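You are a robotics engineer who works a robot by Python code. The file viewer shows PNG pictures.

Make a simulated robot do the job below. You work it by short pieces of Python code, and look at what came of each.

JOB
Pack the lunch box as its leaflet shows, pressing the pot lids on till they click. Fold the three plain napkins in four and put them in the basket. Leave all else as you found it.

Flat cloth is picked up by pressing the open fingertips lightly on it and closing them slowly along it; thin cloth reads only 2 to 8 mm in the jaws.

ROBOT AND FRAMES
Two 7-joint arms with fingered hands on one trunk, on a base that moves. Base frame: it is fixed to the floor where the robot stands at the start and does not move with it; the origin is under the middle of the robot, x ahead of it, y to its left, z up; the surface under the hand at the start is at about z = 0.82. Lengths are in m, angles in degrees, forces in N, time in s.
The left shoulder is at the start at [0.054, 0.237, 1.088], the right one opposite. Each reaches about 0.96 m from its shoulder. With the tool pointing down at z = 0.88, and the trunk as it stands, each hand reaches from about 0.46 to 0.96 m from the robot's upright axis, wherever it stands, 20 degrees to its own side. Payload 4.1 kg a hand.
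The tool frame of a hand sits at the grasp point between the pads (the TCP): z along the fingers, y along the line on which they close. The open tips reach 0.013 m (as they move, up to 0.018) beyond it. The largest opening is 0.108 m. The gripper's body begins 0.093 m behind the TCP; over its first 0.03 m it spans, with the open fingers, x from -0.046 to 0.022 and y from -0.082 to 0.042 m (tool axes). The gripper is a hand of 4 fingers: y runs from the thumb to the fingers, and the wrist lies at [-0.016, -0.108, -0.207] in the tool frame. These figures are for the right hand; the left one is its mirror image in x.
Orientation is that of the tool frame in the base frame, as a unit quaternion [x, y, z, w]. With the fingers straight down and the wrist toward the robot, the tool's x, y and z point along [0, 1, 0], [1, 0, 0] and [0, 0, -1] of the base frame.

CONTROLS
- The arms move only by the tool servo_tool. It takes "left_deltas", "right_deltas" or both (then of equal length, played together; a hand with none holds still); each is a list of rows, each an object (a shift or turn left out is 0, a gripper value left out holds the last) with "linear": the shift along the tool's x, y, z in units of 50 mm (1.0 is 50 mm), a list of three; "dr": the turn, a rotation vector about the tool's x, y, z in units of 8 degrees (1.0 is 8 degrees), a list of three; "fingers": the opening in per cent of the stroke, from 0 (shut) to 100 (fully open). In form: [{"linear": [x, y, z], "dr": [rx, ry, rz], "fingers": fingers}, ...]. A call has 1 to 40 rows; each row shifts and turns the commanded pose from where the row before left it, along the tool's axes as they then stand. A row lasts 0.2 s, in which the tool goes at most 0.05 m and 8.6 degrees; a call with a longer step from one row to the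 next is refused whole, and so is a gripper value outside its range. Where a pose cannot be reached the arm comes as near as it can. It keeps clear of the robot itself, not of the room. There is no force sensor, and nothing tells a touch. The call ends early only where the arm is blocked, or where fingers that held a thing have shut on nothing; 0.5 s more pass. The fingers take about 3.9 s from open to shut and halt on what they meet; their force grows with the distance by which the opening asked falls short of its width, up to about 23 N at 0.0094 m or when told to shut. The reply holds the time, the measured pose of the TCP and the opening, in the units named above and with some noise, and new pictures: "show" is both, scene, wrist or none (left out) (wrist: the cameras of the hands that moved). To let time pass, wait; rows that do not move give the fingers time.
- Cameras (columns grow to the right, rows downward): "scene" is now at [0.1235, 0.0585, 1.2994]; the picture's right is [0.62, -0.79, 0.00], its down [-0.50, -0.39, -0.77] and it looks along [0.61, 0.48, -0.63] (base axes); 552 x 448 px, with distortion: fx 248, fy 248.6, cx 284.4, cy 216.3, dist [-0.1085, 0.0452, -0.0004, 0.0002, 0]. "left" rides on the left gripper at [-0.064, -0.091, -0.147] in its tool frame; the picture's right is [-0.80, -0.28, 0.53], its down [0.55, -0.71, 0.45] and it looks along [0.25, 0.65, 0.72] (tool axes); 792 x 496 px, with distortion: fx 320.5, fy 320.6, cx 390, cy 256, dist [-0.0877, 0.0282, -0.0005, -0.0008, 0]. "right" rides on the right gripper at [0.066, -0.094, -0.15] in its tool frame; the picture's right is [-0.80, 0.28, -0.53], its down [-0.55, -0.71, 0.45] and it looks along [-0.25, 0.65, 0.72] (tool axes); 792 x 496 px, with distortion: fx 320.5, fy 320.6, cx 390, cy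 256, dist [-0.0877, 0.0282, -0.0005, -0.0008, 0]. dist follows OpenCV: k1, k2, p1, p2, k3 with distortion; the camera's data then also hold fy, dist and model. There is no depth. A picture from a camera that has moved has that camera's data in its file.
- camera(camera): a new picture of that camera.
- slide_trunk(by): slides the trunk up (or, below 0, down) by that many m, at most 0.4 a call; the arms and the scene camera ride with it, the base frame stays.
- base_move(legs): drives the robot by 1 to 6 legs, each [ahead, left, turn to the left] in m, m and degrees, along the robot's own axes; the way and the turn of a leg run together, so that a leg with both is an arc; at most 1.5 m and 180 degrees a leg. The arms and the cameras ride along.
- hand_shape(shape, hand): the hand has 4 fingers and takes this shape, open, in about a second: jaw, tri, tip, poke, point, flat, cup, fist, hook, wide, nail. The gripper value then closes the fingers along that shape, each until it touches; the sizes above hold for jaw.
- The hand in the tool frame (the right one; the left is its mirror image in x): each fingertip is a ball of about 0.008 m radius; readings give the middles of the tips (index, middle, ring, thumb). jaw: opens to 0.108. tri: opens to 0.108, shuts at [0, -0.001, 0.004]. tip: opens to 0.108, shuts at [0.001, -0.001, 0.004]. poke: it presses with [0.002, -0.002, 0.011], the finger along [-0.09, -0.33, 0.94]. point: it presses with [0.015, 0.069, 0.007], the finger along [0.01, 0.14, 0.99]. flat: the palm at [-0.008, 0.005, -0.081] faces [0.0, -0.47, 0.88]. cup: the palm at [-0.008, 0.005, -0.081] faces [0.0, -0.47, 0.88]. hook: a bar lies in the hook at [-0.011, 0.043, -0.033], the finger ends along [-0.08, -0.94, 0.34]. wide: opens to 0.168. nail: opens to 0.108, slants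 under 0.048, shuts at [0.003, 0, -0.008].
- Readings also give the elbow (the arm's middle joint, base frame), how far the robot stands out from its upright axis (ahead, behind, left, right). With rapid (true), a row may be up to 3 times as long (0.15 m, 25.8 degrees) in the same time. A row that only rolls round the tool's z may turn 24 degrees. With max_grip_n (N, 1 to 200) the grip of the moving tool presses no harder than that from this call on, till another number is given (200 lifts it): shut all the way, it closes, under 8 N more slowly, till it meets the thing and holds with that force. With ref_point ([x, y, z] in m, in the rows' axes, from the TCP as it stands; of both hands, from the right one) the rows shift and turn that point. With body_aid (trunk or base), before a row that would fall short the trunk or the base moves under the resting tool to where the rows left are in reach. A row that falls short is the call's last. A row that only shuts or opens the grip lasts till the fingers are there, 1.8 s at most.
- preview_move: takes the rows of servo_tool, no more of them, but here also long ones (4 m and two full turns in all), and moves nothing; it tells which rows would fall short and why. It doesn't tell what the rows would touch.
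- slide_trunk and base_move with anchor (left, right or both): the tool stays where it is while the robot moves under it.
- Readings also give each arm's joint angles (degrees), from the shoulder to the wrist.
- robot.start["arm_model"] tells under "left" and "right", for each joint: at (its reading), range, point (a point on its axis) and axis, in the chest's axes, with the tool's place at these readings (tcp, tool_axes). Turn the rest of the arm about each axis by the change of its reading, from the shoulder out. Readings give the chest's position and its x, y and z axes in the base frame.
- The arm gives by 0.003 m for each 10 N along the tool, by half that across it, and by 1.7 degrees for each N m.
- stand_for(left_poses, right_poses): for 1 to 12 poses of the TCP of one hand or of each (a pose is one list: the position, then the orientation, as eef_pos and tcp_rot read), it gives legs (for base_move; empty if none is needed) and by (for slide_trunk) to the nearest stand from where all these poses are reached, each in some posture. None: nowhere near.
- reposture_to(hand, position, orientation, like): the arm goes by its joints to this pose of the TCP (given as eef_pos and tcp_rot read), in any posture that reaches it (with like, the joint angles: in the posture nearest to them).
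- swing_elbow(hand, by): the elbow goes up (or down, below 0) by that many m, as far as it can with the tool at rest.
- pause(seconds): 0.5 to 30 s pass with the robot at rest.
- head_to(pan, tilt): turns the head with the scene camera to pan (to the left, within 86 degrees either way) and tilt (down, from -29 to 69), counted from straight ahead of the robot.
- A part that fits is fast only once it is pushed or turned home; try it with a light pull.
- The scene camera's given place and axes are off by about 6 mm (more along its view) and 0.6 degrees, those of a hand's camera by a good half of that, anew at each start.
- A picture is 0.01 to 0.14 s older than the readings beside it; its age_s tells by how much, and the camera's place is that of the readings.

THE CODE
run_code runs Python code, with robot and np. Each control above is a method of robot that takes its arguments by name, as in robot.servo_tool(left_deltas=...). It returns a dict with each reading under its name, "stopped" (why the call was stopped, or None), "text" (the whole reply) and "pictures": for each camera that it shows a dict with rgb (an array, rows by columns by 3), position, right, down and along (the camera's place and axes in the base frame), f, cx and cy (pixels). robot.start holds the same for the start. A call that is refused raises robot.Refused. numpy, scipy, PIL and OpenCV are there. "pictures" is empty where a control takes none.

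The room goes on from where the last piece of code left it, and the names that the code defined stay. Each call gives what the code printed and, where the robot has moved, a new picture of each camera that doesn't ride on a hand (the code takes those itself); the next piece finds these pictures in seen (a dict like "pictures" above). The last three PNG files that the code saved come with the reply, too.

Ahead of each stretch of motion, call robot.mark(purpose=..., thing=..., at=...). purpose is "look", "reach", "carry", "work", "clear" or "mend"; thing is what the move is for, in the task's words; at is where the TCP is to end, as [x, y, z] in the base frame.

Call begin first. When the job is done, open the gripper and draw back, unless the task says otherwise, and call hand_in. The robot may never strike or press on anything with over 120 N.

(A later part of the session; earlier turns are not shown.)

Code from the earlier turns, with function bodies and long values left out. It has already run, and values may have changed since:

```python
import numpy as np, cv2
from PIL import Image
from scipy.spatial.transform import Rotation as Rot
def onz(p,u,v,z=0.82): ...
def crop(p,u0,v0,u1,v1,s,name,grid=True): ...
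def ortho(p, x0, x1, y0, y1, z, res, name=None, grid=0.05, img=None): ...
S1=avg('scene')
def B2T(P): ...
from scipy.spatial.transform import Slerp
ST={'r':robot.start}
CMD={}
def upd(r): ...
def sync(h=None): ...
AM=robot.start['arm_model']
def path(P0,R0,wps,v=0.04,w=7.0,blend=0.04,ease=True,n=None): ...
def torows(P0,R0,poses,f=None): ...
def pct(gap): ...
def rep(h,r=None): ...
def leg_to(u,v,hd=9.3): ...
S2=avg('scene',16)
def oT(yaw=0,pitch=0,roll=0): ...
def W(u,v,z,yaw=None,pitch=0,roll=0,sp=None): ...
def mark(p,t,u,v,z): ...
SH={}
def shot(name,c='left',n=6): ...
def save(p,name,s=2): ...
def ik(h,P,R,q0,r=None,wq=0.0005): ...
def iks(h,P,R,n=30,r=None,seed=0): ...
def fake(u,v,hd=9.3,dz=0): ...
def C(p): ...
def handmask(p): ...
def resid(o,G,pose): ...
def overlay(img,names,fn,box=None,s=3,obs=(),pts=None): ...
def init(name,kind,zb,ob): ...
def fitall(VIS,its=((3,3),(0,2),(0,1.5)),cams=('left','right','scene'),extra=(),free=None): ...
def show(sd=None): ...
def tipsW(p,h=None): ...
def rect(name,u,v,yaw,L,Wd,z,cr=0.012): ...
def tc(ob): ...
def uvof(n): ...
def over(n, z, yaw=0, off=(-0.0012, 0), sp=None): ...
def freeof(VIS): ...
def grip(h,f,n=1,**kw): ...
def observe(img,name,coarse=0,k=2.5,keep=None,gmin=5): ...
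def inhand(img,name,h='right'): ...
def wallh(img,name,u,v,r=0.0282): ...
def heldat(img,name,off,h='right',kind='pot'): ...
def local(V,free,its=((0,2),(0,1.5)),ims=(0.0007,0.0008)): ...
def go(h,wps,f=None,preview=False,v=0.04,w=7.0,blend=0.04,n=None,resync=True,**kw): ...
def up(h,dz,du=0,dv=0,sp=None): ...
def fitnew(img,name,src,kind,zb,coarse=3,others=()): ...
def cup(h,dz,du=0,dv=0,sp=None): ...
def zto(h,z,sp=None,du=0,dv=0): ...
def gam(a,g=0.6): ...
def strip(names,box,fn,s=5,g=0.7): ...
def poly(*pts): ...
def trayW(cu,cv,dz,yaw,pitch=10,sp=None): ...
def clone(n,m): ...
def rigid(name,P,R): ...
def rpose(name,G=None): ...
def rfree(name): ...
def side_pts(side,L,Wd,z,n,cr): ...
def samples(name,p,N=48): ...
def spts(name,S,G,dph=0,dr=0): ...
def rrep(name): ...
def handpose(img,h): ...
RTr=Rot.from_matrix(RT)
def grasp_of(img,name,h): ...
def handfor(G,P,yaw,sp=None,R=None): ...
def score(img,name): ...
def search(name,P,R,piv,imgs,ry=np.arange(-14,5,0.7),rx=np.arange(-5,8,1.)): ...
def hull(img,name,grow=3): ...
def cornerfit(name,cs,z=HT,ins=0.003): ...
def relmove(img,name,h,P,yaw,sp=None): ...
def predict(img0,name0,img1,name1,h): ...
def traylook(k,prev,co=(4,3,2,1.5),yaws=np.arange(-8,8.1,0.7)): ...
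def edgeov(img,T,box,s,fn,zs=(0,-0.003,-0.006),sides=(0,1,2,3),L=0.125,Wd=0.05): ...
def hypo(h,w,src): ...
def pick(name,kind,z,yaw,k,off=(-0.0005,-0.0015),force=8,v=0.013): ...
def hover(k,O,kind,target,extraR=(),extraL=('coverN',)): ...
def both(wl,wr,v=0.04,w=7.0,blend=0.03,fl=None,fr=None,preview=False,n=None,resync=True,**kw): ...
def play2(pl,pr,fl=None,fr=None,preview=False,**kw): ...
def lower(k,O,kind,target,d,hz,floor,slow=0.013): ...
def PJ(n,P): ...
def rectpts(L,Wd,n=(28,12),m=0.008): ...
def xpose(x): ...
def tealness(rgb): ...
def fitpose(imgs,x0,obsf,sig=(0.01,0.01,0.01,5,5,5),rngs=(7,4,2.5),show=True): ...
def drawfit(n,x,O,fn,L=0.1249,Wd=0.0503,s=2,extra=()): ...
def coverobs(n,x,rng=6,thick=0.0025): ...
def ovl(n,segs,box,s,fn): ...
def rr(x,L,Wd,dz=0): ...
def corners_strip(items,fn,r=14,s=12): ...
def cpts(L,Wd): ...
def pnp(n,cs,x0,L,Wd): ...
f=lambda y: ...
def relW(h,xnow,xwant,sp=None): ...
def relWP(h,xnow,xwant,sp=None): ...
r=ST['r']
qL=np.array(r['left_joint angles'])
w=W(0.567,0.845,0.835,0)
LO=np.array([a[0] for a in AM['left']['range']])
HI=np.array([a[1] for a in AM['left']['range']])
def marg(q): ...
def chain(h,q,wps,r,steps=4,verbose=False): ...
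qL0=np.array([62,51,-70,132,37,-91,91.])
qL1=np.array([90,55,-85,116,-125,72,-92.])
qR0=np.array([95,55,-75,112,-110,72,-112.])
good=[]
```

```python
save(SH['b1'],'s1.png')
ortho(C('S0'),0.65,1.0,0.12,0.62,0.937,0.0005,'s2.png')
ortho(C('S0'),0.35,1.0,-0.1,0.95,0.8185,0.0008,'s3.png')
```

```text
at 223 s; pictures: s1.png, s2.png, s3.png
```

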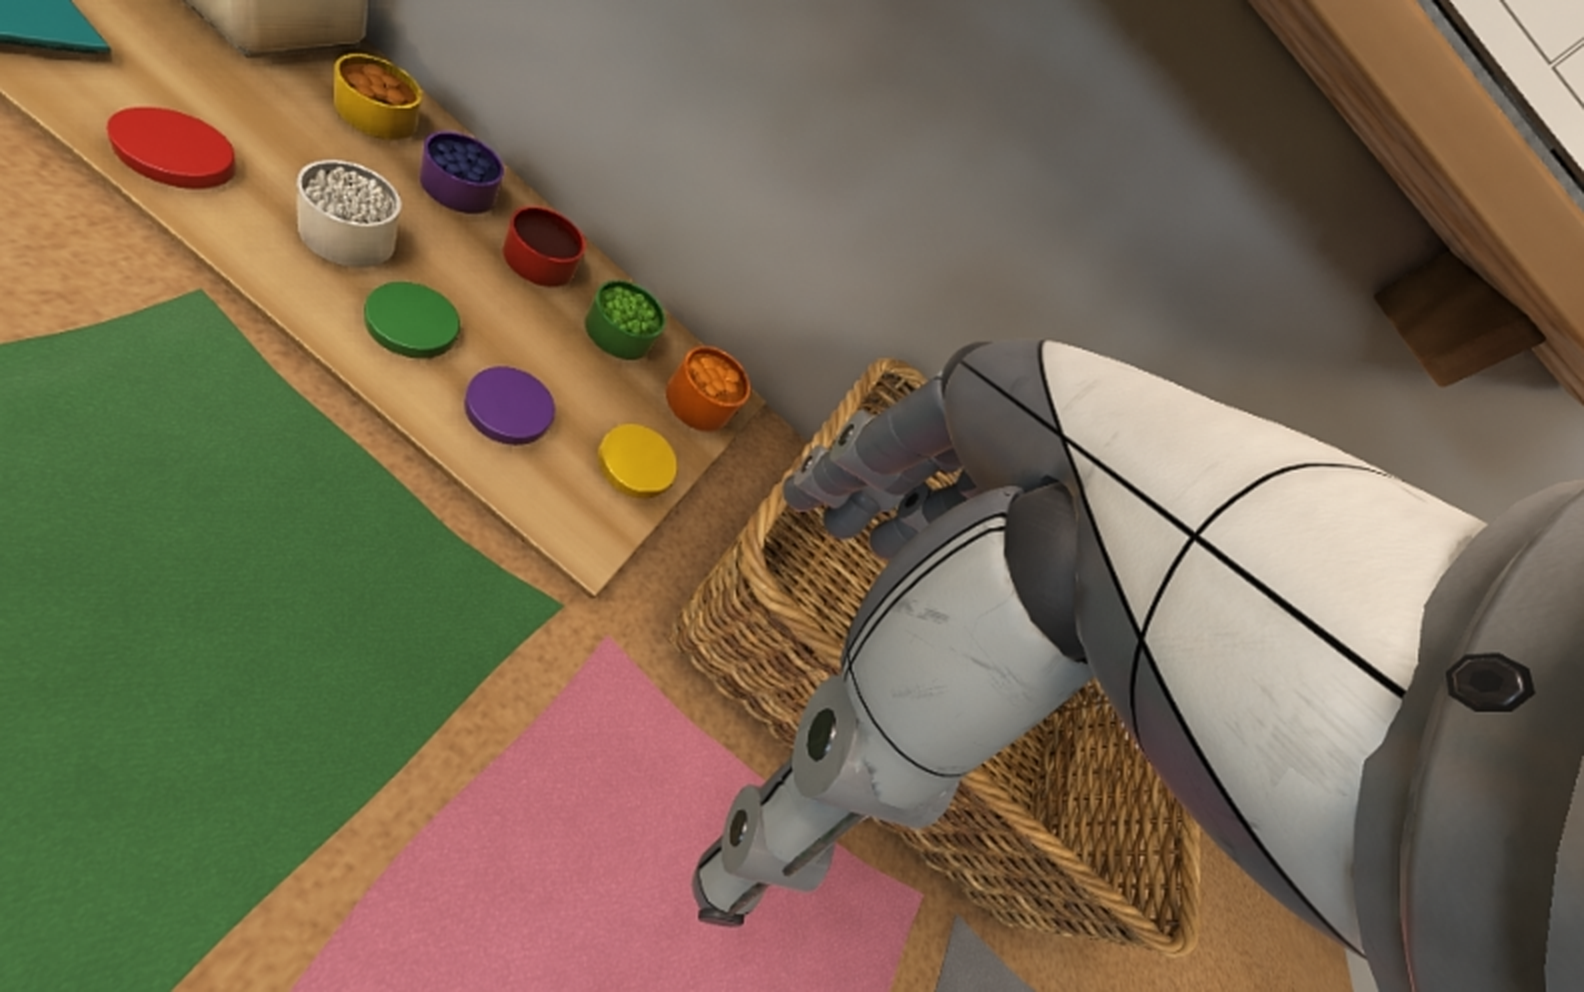

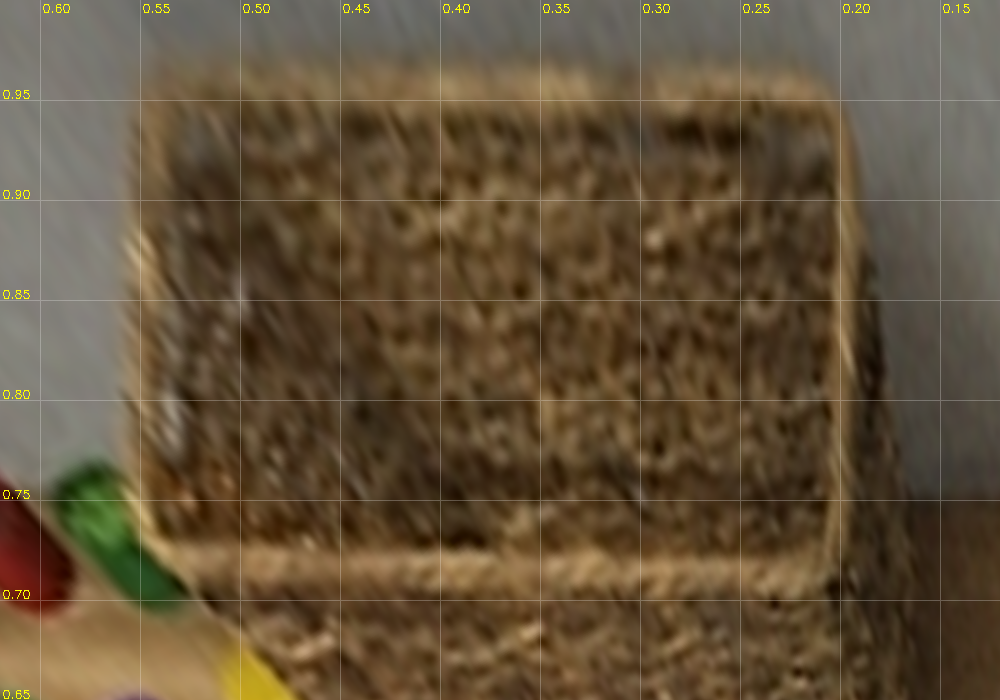

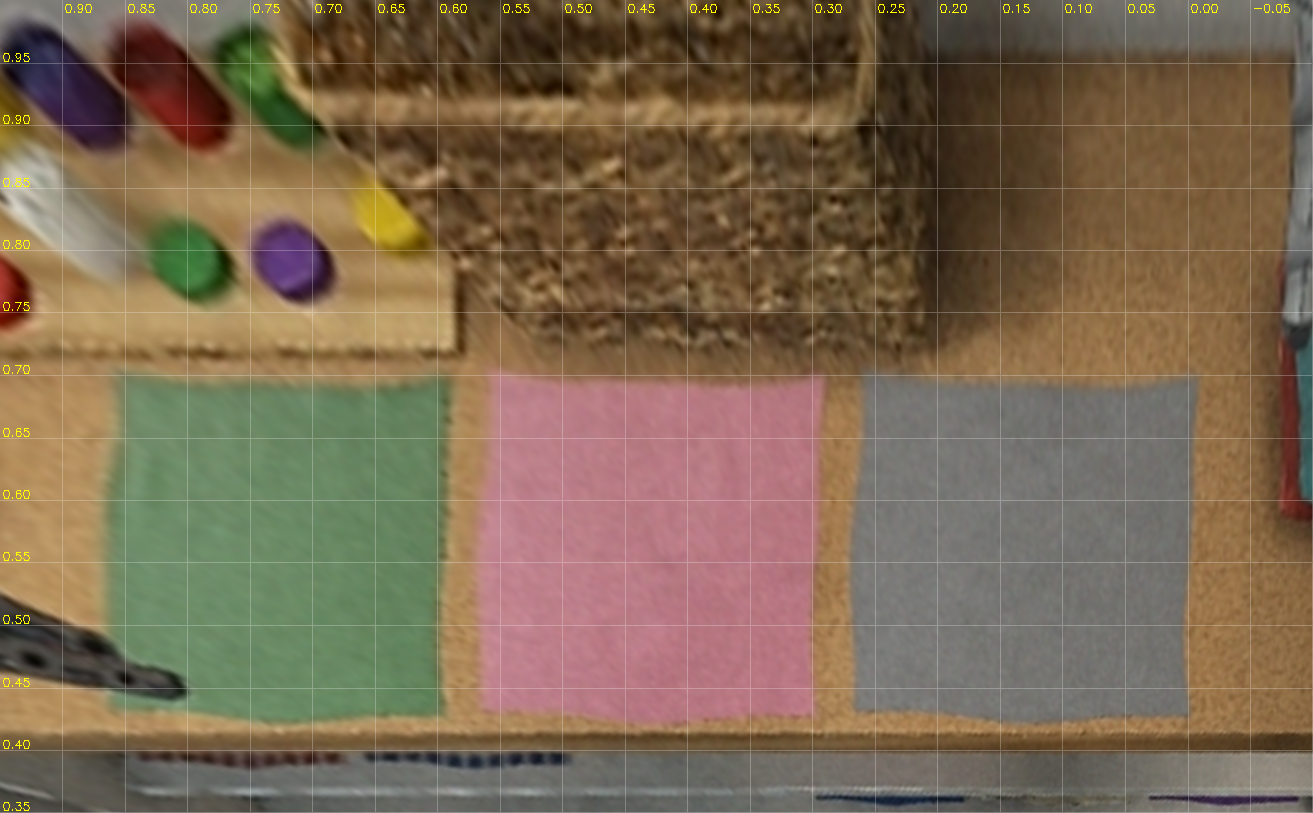

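```python
for dz in (-0.05,0,0.06,0.12):
    r_=fake(0.0,0.40,9.3,dz)
    for nm,sL in (('near',[W(u,0.535,0.95,0) for u in (0.58,0.55,0.53,0.51,0.49)]),
               ('far44',[W(u,0.44,0.85,0) for u in (0.7,0.80,0.83,0.86,0.89,0.92)]),
               ('far60',[W(u,0.60,0.85,0) for u in (0.7,0.80,0.83,0.86,0.89,0.92)]),
               ('hi44',[W(u,0.44,1.06,0) for u in (0.7,0.75,0.78,0.80,0.83)])):
        print(dz,nm,chain('left',qL0,sL,r_,steps=2)[0])
```

```text
-0.05 near [(12, 0.0), (6, 0.0), (3, 0.0), (0, 0.021), (0, 1.392)]
-0.05 far44 [(29, 0.0), (40, 0.0), (43, 0.0), (46, 0.0), (39, 0.0), (19, 1.022)]
-0.05 far60 [(33, 0.0), (44, 0.0), (46, 0.0), (49, 0.0), (52, 0.0), (31, 0.0)]
-0.05 hi44 [(15, 0.0), (20, 0.0), (24, 0.0), (26, 0.0), (30, 0.0)]
0 near [(10, 0.0), (5, 0.0), (1, 0.0), (0, 0.44), (0, 1.932)]
0 far44 [(32, 0.0), (43, 0.0), (47, 0.0), (45, 0.0), (37, 0.0), (19, 1.149)]
0 far60 [(34, 0.0), (48, 0.0), (51, 0.0), (53, 0.0), (52, 0.0), (29, 0.0)]
0 hi44 [(19, 0.0), (24, 0.0), (27, 0.0), (30, 0.0), (33, 0.0)]
0.06 near [(11, 0.0), (5, 0.0), (2, 0.0), (0, 0.0), (0, 1.635)]
0.06 far44 [(37, 0.0), (48, 0.0), (47, 0.0), (43, 0.0), (31, 0.0), (19, 1.628)]
0.06 far60 [(37, 0.001), (51, 0.0), (54, 0.0), (57, 0.0), (48, 0.0), (19, 0.123)]
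0.06 hi44 [(22, 0.0), (27, 0.0), (30, 0.0), (33, 0.0), (36, 0.0)]
0.12 near [(13, 0.0), (8, 0.0), (4, 0.0), (1, 0.0), (0, 0.0)]
0.12 far44 [(41, 0.0), (48, 0.0), (44, 0.0), (39, 0.0), (19, 0.332), (19, 2.493)]
0.12 far60 [(41, 0.0), (60, 0.0), (61, 0.0), (56, 0.0), (41, 0.0), (19, 0.94)]
0.12 hi44 [(26, 0.0), (32, 0.0), (35, 0.0), (37, 0.0), (41, 0.0)]
at 223 s; pictures: none, as the robot has not moved
```

```python
def baseT():
    x,y,hd=ST['r']['robot x, y, heading']; p=B2T(np.array([x,y,0])); return p[0],p[1],hd-9.3
def preW(u,v,z,yaw,stand,pitch=0):
    bu,bv,hd=baseT(); d=Rot.from_euler('z',hd,degrees=True).apply([u-stand[0],v-stand[1],0])
    return W(bu+d[0],bv+d[1],z,yaw+hd,pitch)
STG=(-0.01,0.73)
mark('clear','lunch box cover',0.64,1.0,0.99)
go('left',[zto('left',0.9385)],v=0.004,resync=False)
grip('left',pct(0.04))
r=robot.hand_shape(shape='jaw',hand='right'); upd(r)
wl=[up('left',0.055,sp=0.025),W(0.60,1.06,1.0,-70),preW(0.563,0.832,0.985,0,STG)]
wr=[preW(0.563,0.625,0.985,0,STG)]
both(wl,wr,preview=True)
```

```text
left t 223.8 T [0.5419 1.1061 0.9393] err mm [ 0.7 -0.2  0.8] rot err [-0.1 -0.4 -0.3] gap 0.0107 q [71.8, 66.1, -51.5, 110.2, 134.0, -97.4, -79.0] elbow [0.35 1.37 1.11] stopped None
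left t 225.5 T [0.542  1.1063 0.9389] err mm [ 0.8 -0.   0.4] rot err [-0.1 -0.4 -0.3] gap 0.0455 q [71.7, 66.1, -51.5, 110.2, 134.0, -97.4, -79.1] elbow [0.35 1.37 1.11] stopped None
[[-0.0086, 0.0281, 0.0034], [0.0106, 0.0275, 0.0039], [0.0287, 0.0285, 0.0], [0.0035, -0.035, 0.0033]]
['every row is in reach', 'left fingertips at the last pose, as now bent (base frame): [[0.496, 1.086, 0.981], [0.491, 1.103, 0.981], [0.487, 1.12, 0.985], [0.451, 1.08, 0.983]]']
at 227 s; pictures: scene
```

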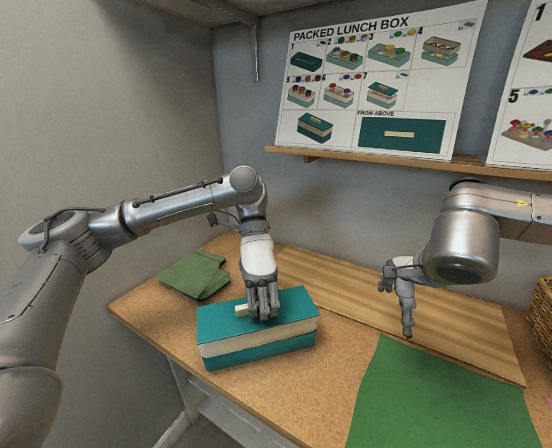

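```python
both(wl,wr,fl=pct(0.055),fr=pct(0.055))
mark('reach','green napkin',0.563,0.73,0.985)
lg=leg_to(STG[0],STG[1],9.3); print(lg)
r=robot.base_move(legs=[lg] if np.ndim(lg)==1 else lg); upd(r); print(r['stopped'],baseT())
r=robot.head_to(pan=0,tilt=42); upd(r)
shot('s74','scene'); save(SH['s74'],'s1.png')
sync(); rep('left'); rep('right')
```

```text
left t 232.3 T [0.6397 0.995  0.9856] err mm [ 0.5 -0.4  0.6] rot err [0.  0.  0.1] gap 0.0551 q [90.4, 58.9, -73.5, 134.1, 63.8, -87.8, 96.0] elbow [0.41 1.31 1.18] stopped None
right t 232.3 T [0.6739 0.7901 0.9847] err mm [ 0.2 -1.2 -0.3] rot err [-0.1  0.3 -0.1] gap 0.0549 q [97.5, 60.8, -74.4, 113.4, -107.0, 80.4, -103.2] elbow [0.55 0.42 1.22] stopped None
[-0.1068276849321046, -0.0606118201993226, -9.599999999999998]
None (np.float64(-0.011062758896830477), np.float64(0.73069220973375), 0.29999999999999893)
left t 235.4 T [0.5625 0.8307 0.9853] err mm [0. 0. 0.] rot err [0. 0. 0.] gap 0.0551 q [90.4, 58.9, -73.5, 134.1, 63.7, -87.7, 96.0] elbow [0.39 1.18 1.18] stopped None
right t 235.4 T [0.5622 0.6228 0.9848] err mm [0. 0. 0.] rot err [0. 0. 0.] gap 0.055 q [97.6, 60.7, -74.4, 113.4, -107.1, 80.5, -103.2] elbow [0.38 0.28 1.22] stopped None
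at 235 s; pictures: scene, s1.png
```

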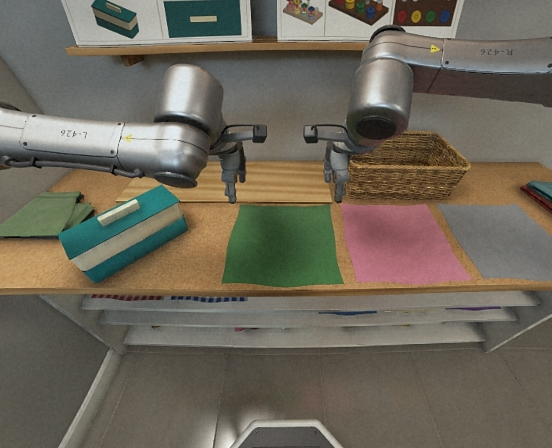

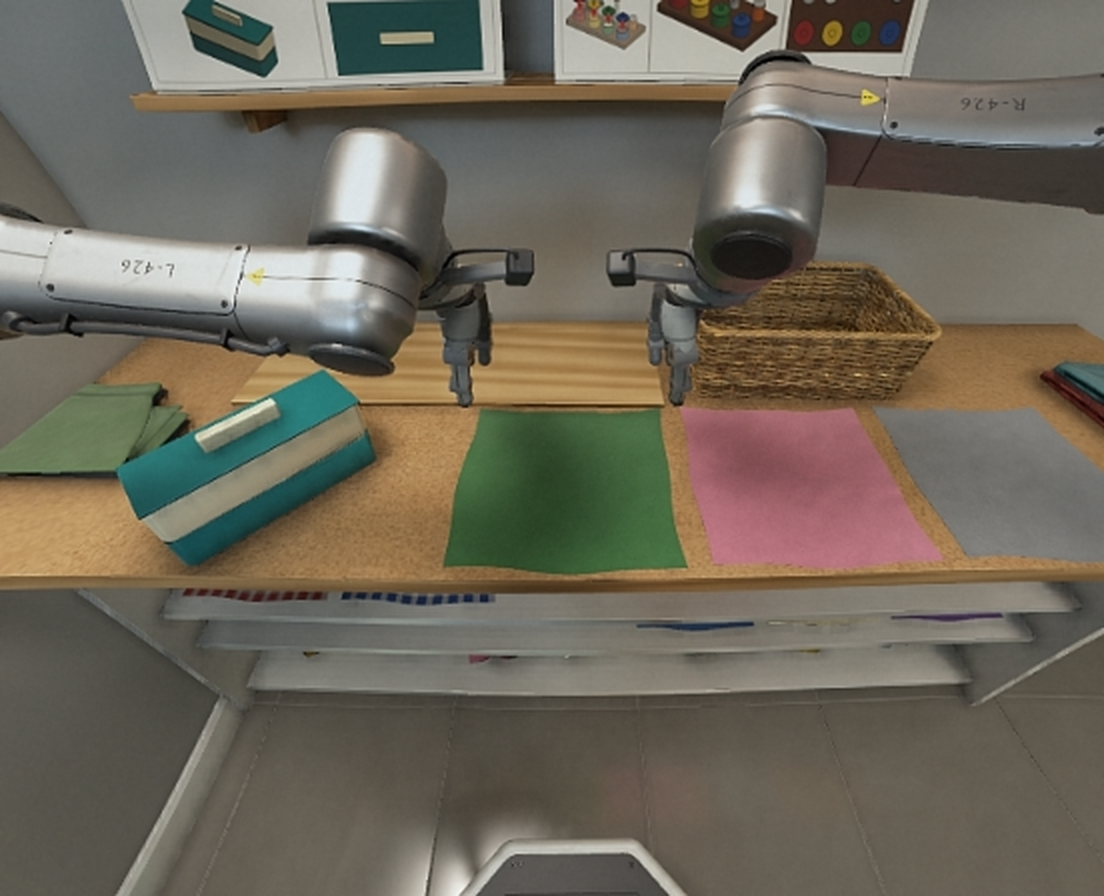

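```python
def joints(h,q=None,r=None):
    r=r or ST['r']; m=AM[h]; q=np.array(r[h+'_joint angles'] if q is None else q,float)
    P=np.array(m['point'],float); A=np.array(m['axis'],float); tcp=np.array(m['tcp'],float); d=q-np.array(m['at'])
    P=np.vstack([P,tcp])
    for i in range(7):
        R=Rot.from_rotvec(A[i]/np.linalg.norm(A[i])*np.radians(d[i]))
        P[i+1:]=P[i]+R.apply(P[i+1:]-P[i]); A[i+1:]=R.apply(A[i+1:]) if i<6 else A[i+1:]
    Cx=np.array(r['chest axes'],float); Pb=np.array(r['chest position'])+P@Cx; Ab=A@Cx
    return np.array([B2T(p) for p in Pb]), RTr.inv().apply(Ab)
for h in ('left','right'):
    J,A=joints(h); print(h); print(J.round(3)); print(A.round(2))
im=cv2.resize(SH['s74']['rgb'],None,fx=2.5,fy=2.5,interpolation=cv2.INTER_CUBIC).copy()
for h in ('left','right'):
    J,A=joints(h); uv=PJ('s74',J[3:])
    for i,q in enumerate(uv): cv2.circle(im,(int(q[0]*2.5),int(q[1]*2.5)),4,(255,0,255),-1); cv2.putText(im,str(i+4),(int(q[0]*2.5)+5,int(q[1]*2.5)),0,0.6,(255,255,0),2)
Image.fromarray(im).save('s1.png')
shot('a74','left'); shot('b74','right')
ortho(C('s74'),0.38,0.76,0.25,0.95,0.8185,0.0005,'s2.png')
Image.fromarray(np.hstack([SH['a74']['rgb'],SH['b74']['rgb']])).save('s3.png')
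```

```text
left
[[0.062 0.894 1.081]
 [0.083 0.961 1.102]
 [0.169 1.035 1.125]
 [0.388 1.181 1.181]
 [0.413 1.074 1.177]
 [0.452 0.844 1.194]
 [0.485 0.844 1.15 ]
 [0.561 0.828 0.988]]
[[ 0.   -0.95 -0.3 ]
 [-0.   -0.3   0.95]
 [-0.74 -0.64 -0.2 ]
 [ 0.19  0.08 -0.98]
 [ 0.06  0.99  0.1 ]
 [-0.79  0.1  -0.6 ]
 [-0.6  -0.    0.8 ]]
right
[[0.063 0.563 1.08 ]
 [0.085 0.497 1.103]
 [0.168 0.425 1.137]
 [0.381 0.281 1.219]
 [0.44  0.374 1.23 ]
 [0.452 0.605 1.193]
 [0.485 0.605 1.149]
 [0.56  0.621 0.986]]
[[ 0.01 -0.96  0.29]
 [ 0.13 -0.29 -0.95]
 [ 0.72 -0.63  0.29]
 [-0.31  0.09  0.95]
 [ 0.28  0.96  0.01]
 [-0.78  0.23 -0.59]
 [ 0.6   0.   -0.8 ]]
at 235 s; pictures: s1.png, s2.png, s3.png
```

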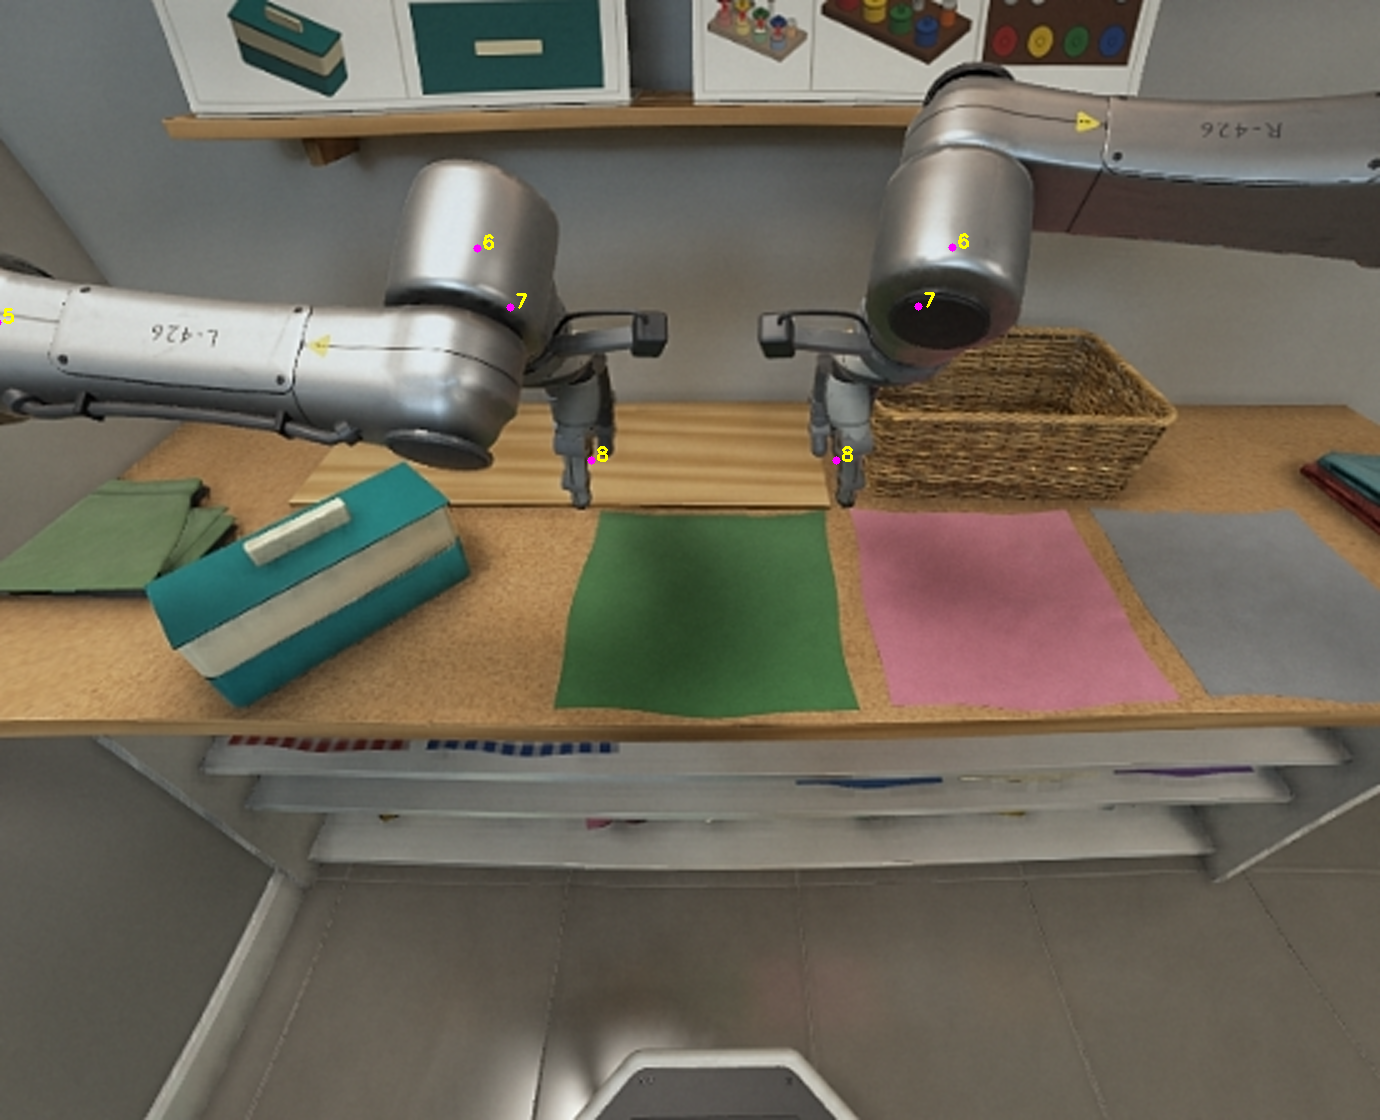

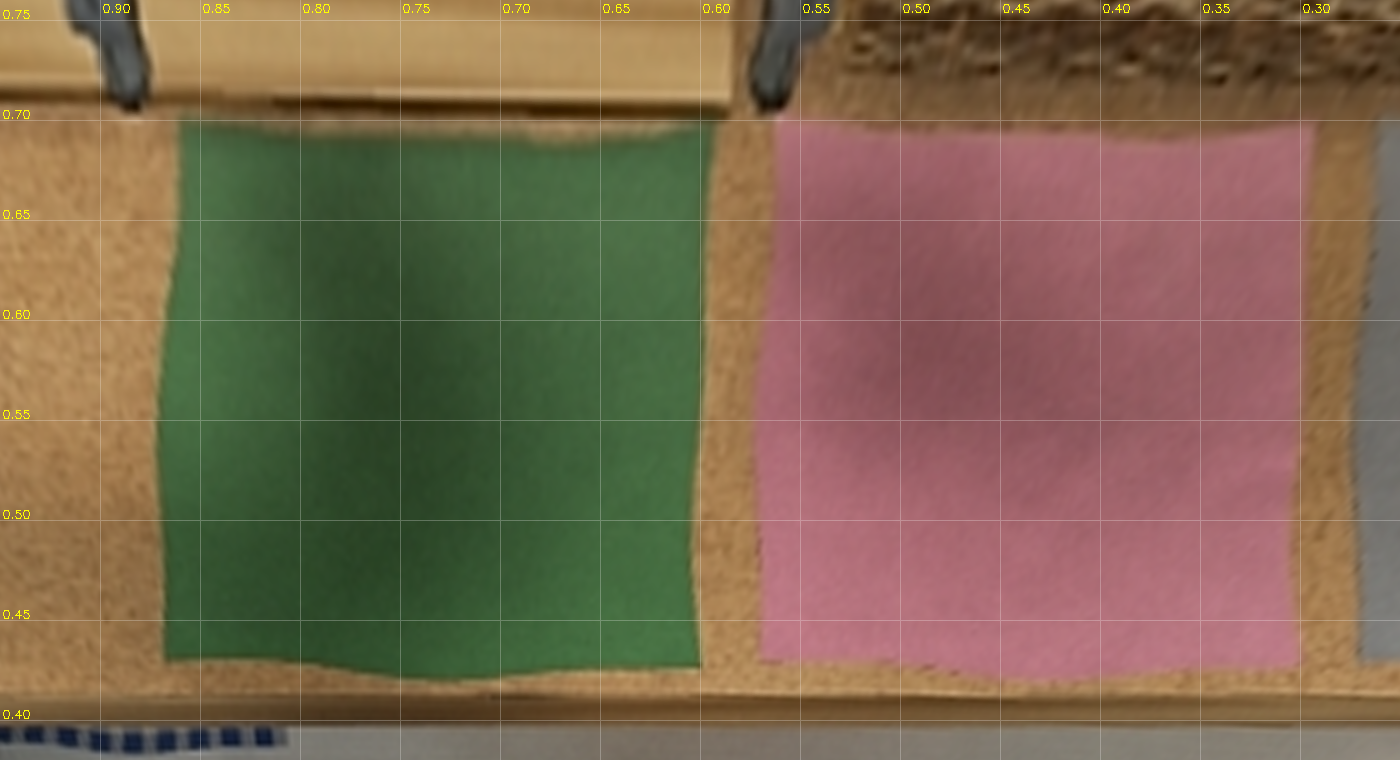

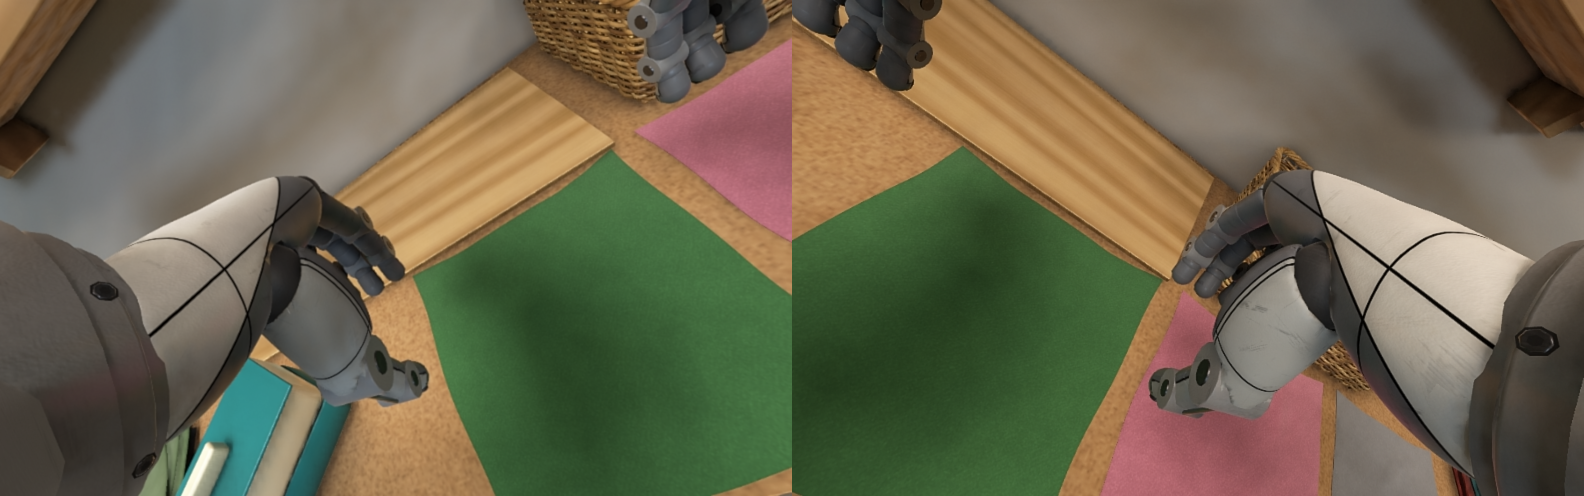

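```python
for n,uv in (('a74',(612,152)),('a74',(415,276)),('b74',(171,147)),('b74',(370,279))):
    print(n,np.round(onz(C(n),uv[0],uv[1],0.819),4))
def armpts(h,q,r):
    J,A=joints(h,q,r); sg=1 if h=='left' else -1
    out=[]
    for t in np.linspace(0,1,8): out.append((J[3]+(J[4]-J[3])*t,0.06)); out.append((J[2]+(J[3]-J[2])*t,0.06))
    a=A[5]*(1 if h=='left' else -1)
    f0=J[4]+0.02*a; f1=J[5]+0.062*a
    for t in np.linspace(0,1,10): out.append((f0+(f1-f0)*t,0.042))
    out.append((J[5]+0.075*a,0.04)); out.append((J[5],0.052)); out.append((J[5]-0.03*a,0.045)); out.append((J[6],0.04))
    return out
def dbox(p,c,half,yaw=0):
    d=Rot.from_euler('z',-yaw,degrees=True).apply(p-np.array(c)); e=np.abs(d)-np.array(half)
    return np.linalg.norm(np.maximum(e,0))+min(e.max(),0)
OBST={'box':((0.544,1.105,0.87),(0.126,0.053,0.052),-44),'handle':((0.544,1.105,0.93),(0.045,0.008,0.012),-44),'shelf':((0.885,0.785,1.21),(0.078,0.52,0.015),0),
      'leaflets':((0.90,0.785,1.35),(0.06,0.47,0.13),0),'table':((0.687,0.63,0.80),(0.27,0.92,0.0175),0),'basket':((0.835,0.375,0.88),(0.128,0.182,0.063),0)}
def clear(h,q,r):
    pts=armpts(h,q,r); return {k:round(min(dbox(p,*o)-rad for p,rad in pts),3) for k,o in OBST.items()}
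def check(h,wps,r=None,q=None,steps=3):
    r=r or ST['r']; q=np.array(ST['r'][h+'_joint angles']) if q is None else q; prev=None
    for w in wps:
        seq=[(w[0],w[1])] if prev is None else [(prev[0]+(w[0]-prev[0])*t,Slerp([0,1],Rot.concatenate([prev[1],w[1]]))(t)) for t in np.linspace(0,1,steps+1)[1:]]
        for P,R in seq: q,e=ik(h,P,R,q,r)
        c=clear(h,q,r); J,_=joints(h,q,r)
        print(h,B2T(w[0]).round(3),'marg',round(marg(q)),'err',round(float(e),2),'elbow',J[3].round(2),{k:v for k,v in c.items() if v<0.08}); prev=w
    return q
check('left',[W(0.563,0.84,0.833,0),W(0.525,0.84,0.945,0),W(0.63,0.84,0.84,0,20),W(0.63,0.84,0.84,0,10),W(0.62,0.8,0.92,-45),W(0.60,0.735,0.835,-90)]);
check('right',[W(0.563,0.63,0.833,0),W(0.525,0.63,0.945,0),W(0.63,0.63,0.84,0,20)]);
```

```text
a74 [0.6943 0.5944 0.819 ]
a74 [0.6996 0.8555 0.819 ]
b74 [0.7023 0.857  0.819 ]
b74 [0.7006 0.5927 0.819 ]
left [0.563 0.84  0.833] marg 11 err 0.0 elbow [0.39 1.19 1.08] {'box': np.float64(0.075)}
left [0.525 0.84  0.945] marg 2 err 0.0 elbow [0.38 1.2  1.16] {}
left [0.63 0.84 0.84] marg 18 err 0.0 elbow [0.39 1.19 1.05] {'box': np.float64(0.037), 'handle': np.float64(0.055), 'table': np.float64(0.079)}
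left [0.63 0.84 0.84] marg 20 err 0.0 elbow [0.4  1.18 1.07] {'box': np.float64(0.062), 'handle': np.float64(0.069)}
left [0.62 0.8  0.92] marg 25 err 0.0 elbow [0.39 1.19 1.16] {}
left [0.6   0.735 0.835] marg 41 err 0.0 elbow [0.43 1.13 1.09] {}
right [0.563 0.63  0.833] marg 29 err 0.0 elbow [0.41 0.3  1.13] {}
right [0.525 0.63  0.945] marg 23 err 0.0 elbow [0.39 0.29 1.2 ] {}
right [0.63 0.63 0.84] marg 14 err 0.0 elbow [0.42 0.3  1.12] {}
at 235 s; pictures: none, as the robot has not moved
```

```python
mark('reach','green napkin',0.5635,0.838,0.8335)
UL,VL,UR,VR=0.5635,0.838,0.5605,0.629
both([W(UL,VL,0.85,0),W(UL,VL,0.8335,0,sp=0.006)],[W(UR,VR,0.85,0),W(UR,VR,0.8335,0,sp=0.006)],blend=0.005)
def tips(): print('L',ST['r']['left_fingertips']); print('R',ST['r']['right_fingertips'])
def views(k,fn='s1.png',box=None):
    shot('a%d'%k,'left'); shot('b%d'%k,'right'); shot('s%d'%k,'scene')
    Image.fromarray(np.hstack([SH['a%d'%k]['rgb'],SH['b%d'%k]['rgb']])).save(fn)
tips(); views(75)
```

```text
left t 237.1 T [0.5642 0.8383 0.8336] err mm [0.7 0.3 0.1] rot err [0.  0.  0.1] gap 0.0551 q [74.8, 54.5, -84.4, 132.7, 39.9, -83.1, 100.3] elbow [0.39 1.19 1.08] stopped None
right t 237.1 T [0.5603 0.6296 0.8335] err mm [-0.2  0.6  0. ] rot err [-0.1  0.1 -0.1] gap 0.055 q [85.2, 54.0, -81.2, 116.3, -125.3, 75.8, -92.5] elbow [0.41 0.3  1.14] stopped None
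L [[-0.008, 0.0346, 0.0044], [0.0098, 0.0351, 0.0048], [0.0278, 0.036, 0.001], [0.0028, -0.0363, 0.0031]]
R [[0.0095, 0.0351, 0.0042], [-0.0104, 0.0359, 0.0037], [-0.0266, 0.0357, 0.0009], [-0.0027, -0.0348, 0.0032]]
at 237 s; pictures: scene, s1.png
```

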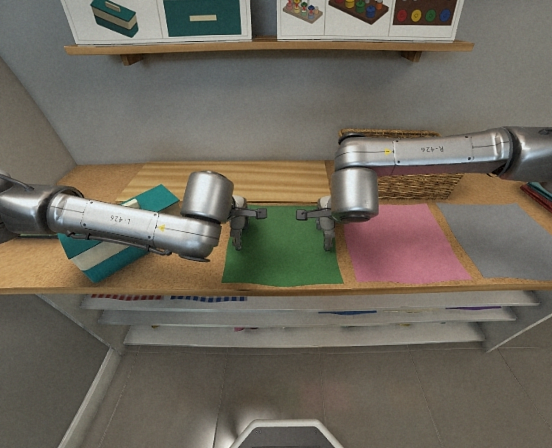

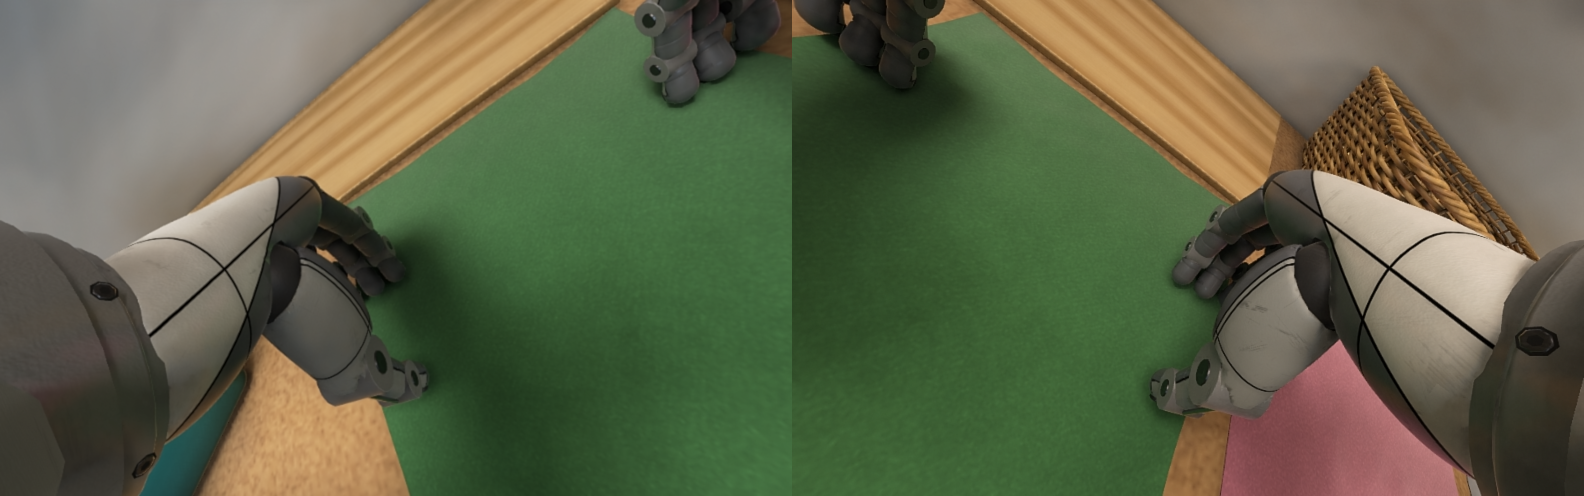

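```python
both([zto('left',0.8295)],[zto('right',0.8295)],v=0.002,resync=False)
tips(); views(76)
```

```text
left t 238.2 T [0.564  0.8384 0.8332] err mm [0.5 0.4 3.7] rot err [-0.1 -0.2  0.1] gap 0.0553 q [74.5, 54.4, -84.5, 132.5, 39.4, -83.0, 100.4] elbow [0.39 1.19 1.08] stopped None
right t 238.2 T [0.5611 0.6296 0.8331] err mm [0.6 0.6 3.6] rot err [-0.1 -0.2 -0.1] gap 0.0549 q [85.1, 54.0, -81.3, 116.1, -125.8, 75.6, -92.5] elbow [0.41 0.3  1.14] stopped None
L [[-0.008, 0.0346, 0.0044], [0.0098, 0.0351, 0.0048], [0.0278, 0.036, 0.001], [0.0028, -0.0363, 0.0031]]
R [[0.0095, 0.0351, 0.0042], [-0.0098, 0.0357, 0.0041], [-0.0266, 0.0357, 0.0009], [-0.0028, -0.036, 0.0032]]
at 238 s; pictures: scene, s1.png
```

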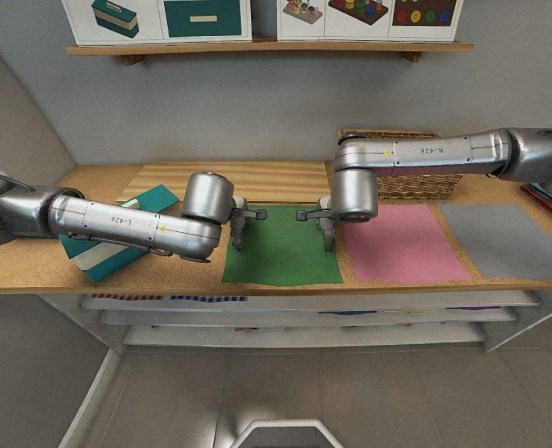

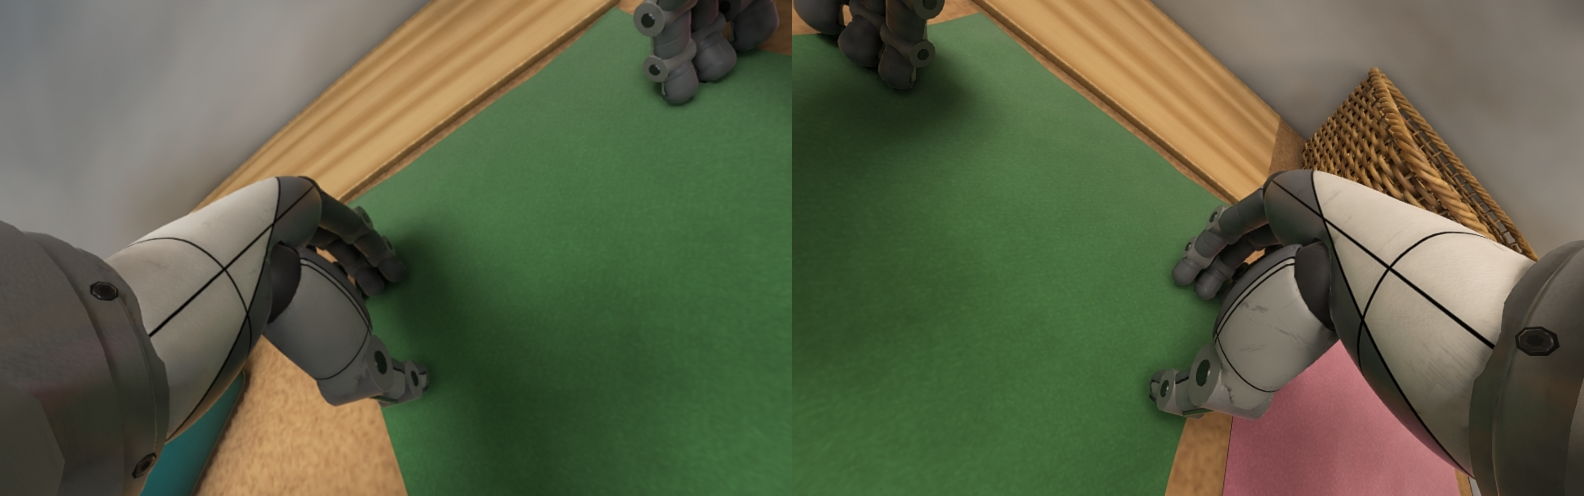

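```python
def rowsfor(h,wps,gaps,**kw):
    P0,R0=CMD[h]
    ps=path(P0,R0,wps,n=len(gaps),**kw) if wps else [(P0,R0)]*len(gaps)
    rows=torows(P0,R0,ps)
    for r_,g in zip(rows,gaps): r_['fingers']=float(np.clip(pct(g),0,100))
    return rows,ps[-1]
def close(hands,gaps,wps=None,**kw):
    a={}; last={}
    for h in hands: a[h+'_deltas'],last[h]=rowsfor(h,(wps or {}).get(h),gaps)
    r=robot.servo_tool(**a,**kw); upd(r)
    for h in hands: CMD[h]=last[h]; rep(h)
    return r
print(type(CMD['left']),pct(0.055),pct(0.0))
rows,l=rowsfor('left',[zto('left',0.8308)],[0.051,0.047,0.043,0.039,0.035,0.031,0.027]); print(rows[0],rows[-1],len(rows),B2T(l[0]))
mark('work','green napkin: pinch the middle line',0.5635,0.838,0.8335)
close(['left','right'],[0.051,0.047,0.043,0.039,0.035,0.031,0.027],{'left':[zto('left',0.8308)],'right':[zto('right',0.8308)]},max_grip_n=20)
tips(); views(77)
```

```text
<class 'tuple'> 50.92592592592593 0.0
{'linear': [0.0, 0.0, -0.0025161290322572864], 'dr': [0.0, 0.0, 0.0], 'fingers': 47.22222222222222} {'linear': [0.0, 0.0, -0.0025161290322572864], 'dr': [0.0, 0.0, 0.0], 'fingers': 25.0} 7 [0.5635 0.838  0.8308]
left t 240.7 T [0.5635 0.8378 0.8331] err mm [ 0.  -0.2  2.3] rot err [-0.1 -0.2  0. ] gap 0.025 q [74.6, 54.5, -84.4, 132.6, 39.5, -83.1, 100.4] elbow [0.39 1.19 1.08] stopped None
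right t 240.7 T [0.5613 0.6294 0.8333] err mm [0.8 0.4 2.5] rot err [ 0.  -0.2 -0.1] gap 0.0271 q [85.1, 54.0, -81.2, 116.1, -125.7, 75.7, -92.5] elbow [0.41 0.3  1.14] stopped None
L [[-0.0078, 0.02, 0.0033], [0.0101, 0.021, 0.004], [0.0271, 0.0185, 0.0006], [-0.0002, -0.0158, 0.0022]]
R [[0.0078, 0.0199, 0.0044], [-0.0105, 0.0217, 0.0034], [-0.0281, 0.0222, 0.0003], [-0.001, -0.0204, 0.0035]]
at 241 s; pictures: scene, s1.png
```

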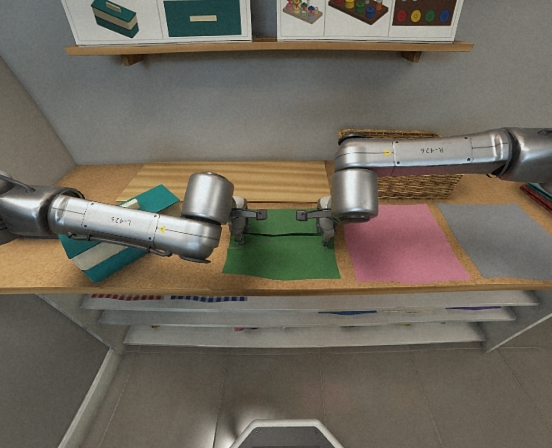

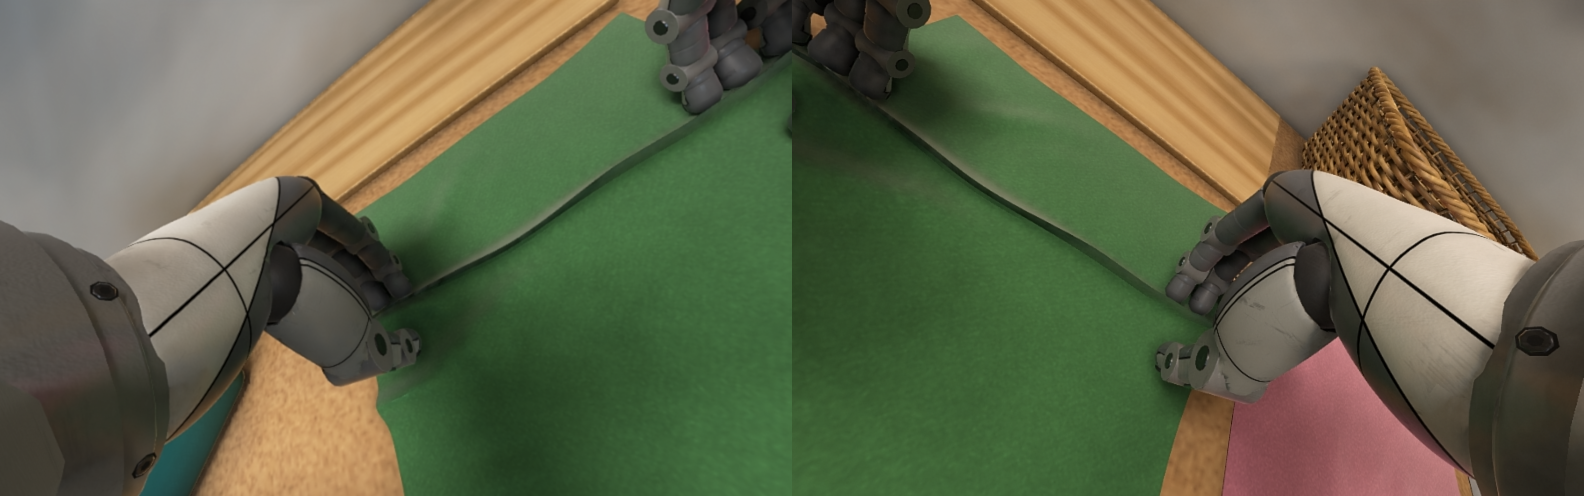

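```python
close(['left','right'],[0.023,0.019,0.015,0.011,0.007,0.0,0.0,0.0])
tips(); views(78); crop(SH['s78'],190,180,370,300,6,'s2.png')
```

```text
left t 244.6 T [0.5639 0.8381 0.8329] err mm [0.4 0.1 2.1] rot err [-0.1 -0.1  0.1] gap 0.003 q [74.6, 54.5, -84.4, 132.6, 39.6, -83.1, 100.4] elbow [0.39 1.19 1.08] stopped None
right t 244.6 T [0.5608 0.6288 0.8328] err mm [ 0.3 -0.2  2. ] rot err [ 0.  -0.2 -0.2] gap 0.0052 q [85.1, 54.0, -81.3, 116.2, -125.6, 75.7, -92.4] elbow [0.41 0.3  1.14] stopped None
L [[-0.0091, 0.0081, 0.004], [0.0102, 0.0057, 0.0018], [0.0271, 0.0052, 0.0007], [-0.0015, -0.0048, 0.0018]]
R [[0.0096, 0.0097, 0.0043], [-0.0096, 0.0081, 0.0016], [-0.0272, 0.0055, -0.0004], [0.0018, -0.002, 0.0005]]
at 245 s; pictures: scene, s1.png, s2.png
```

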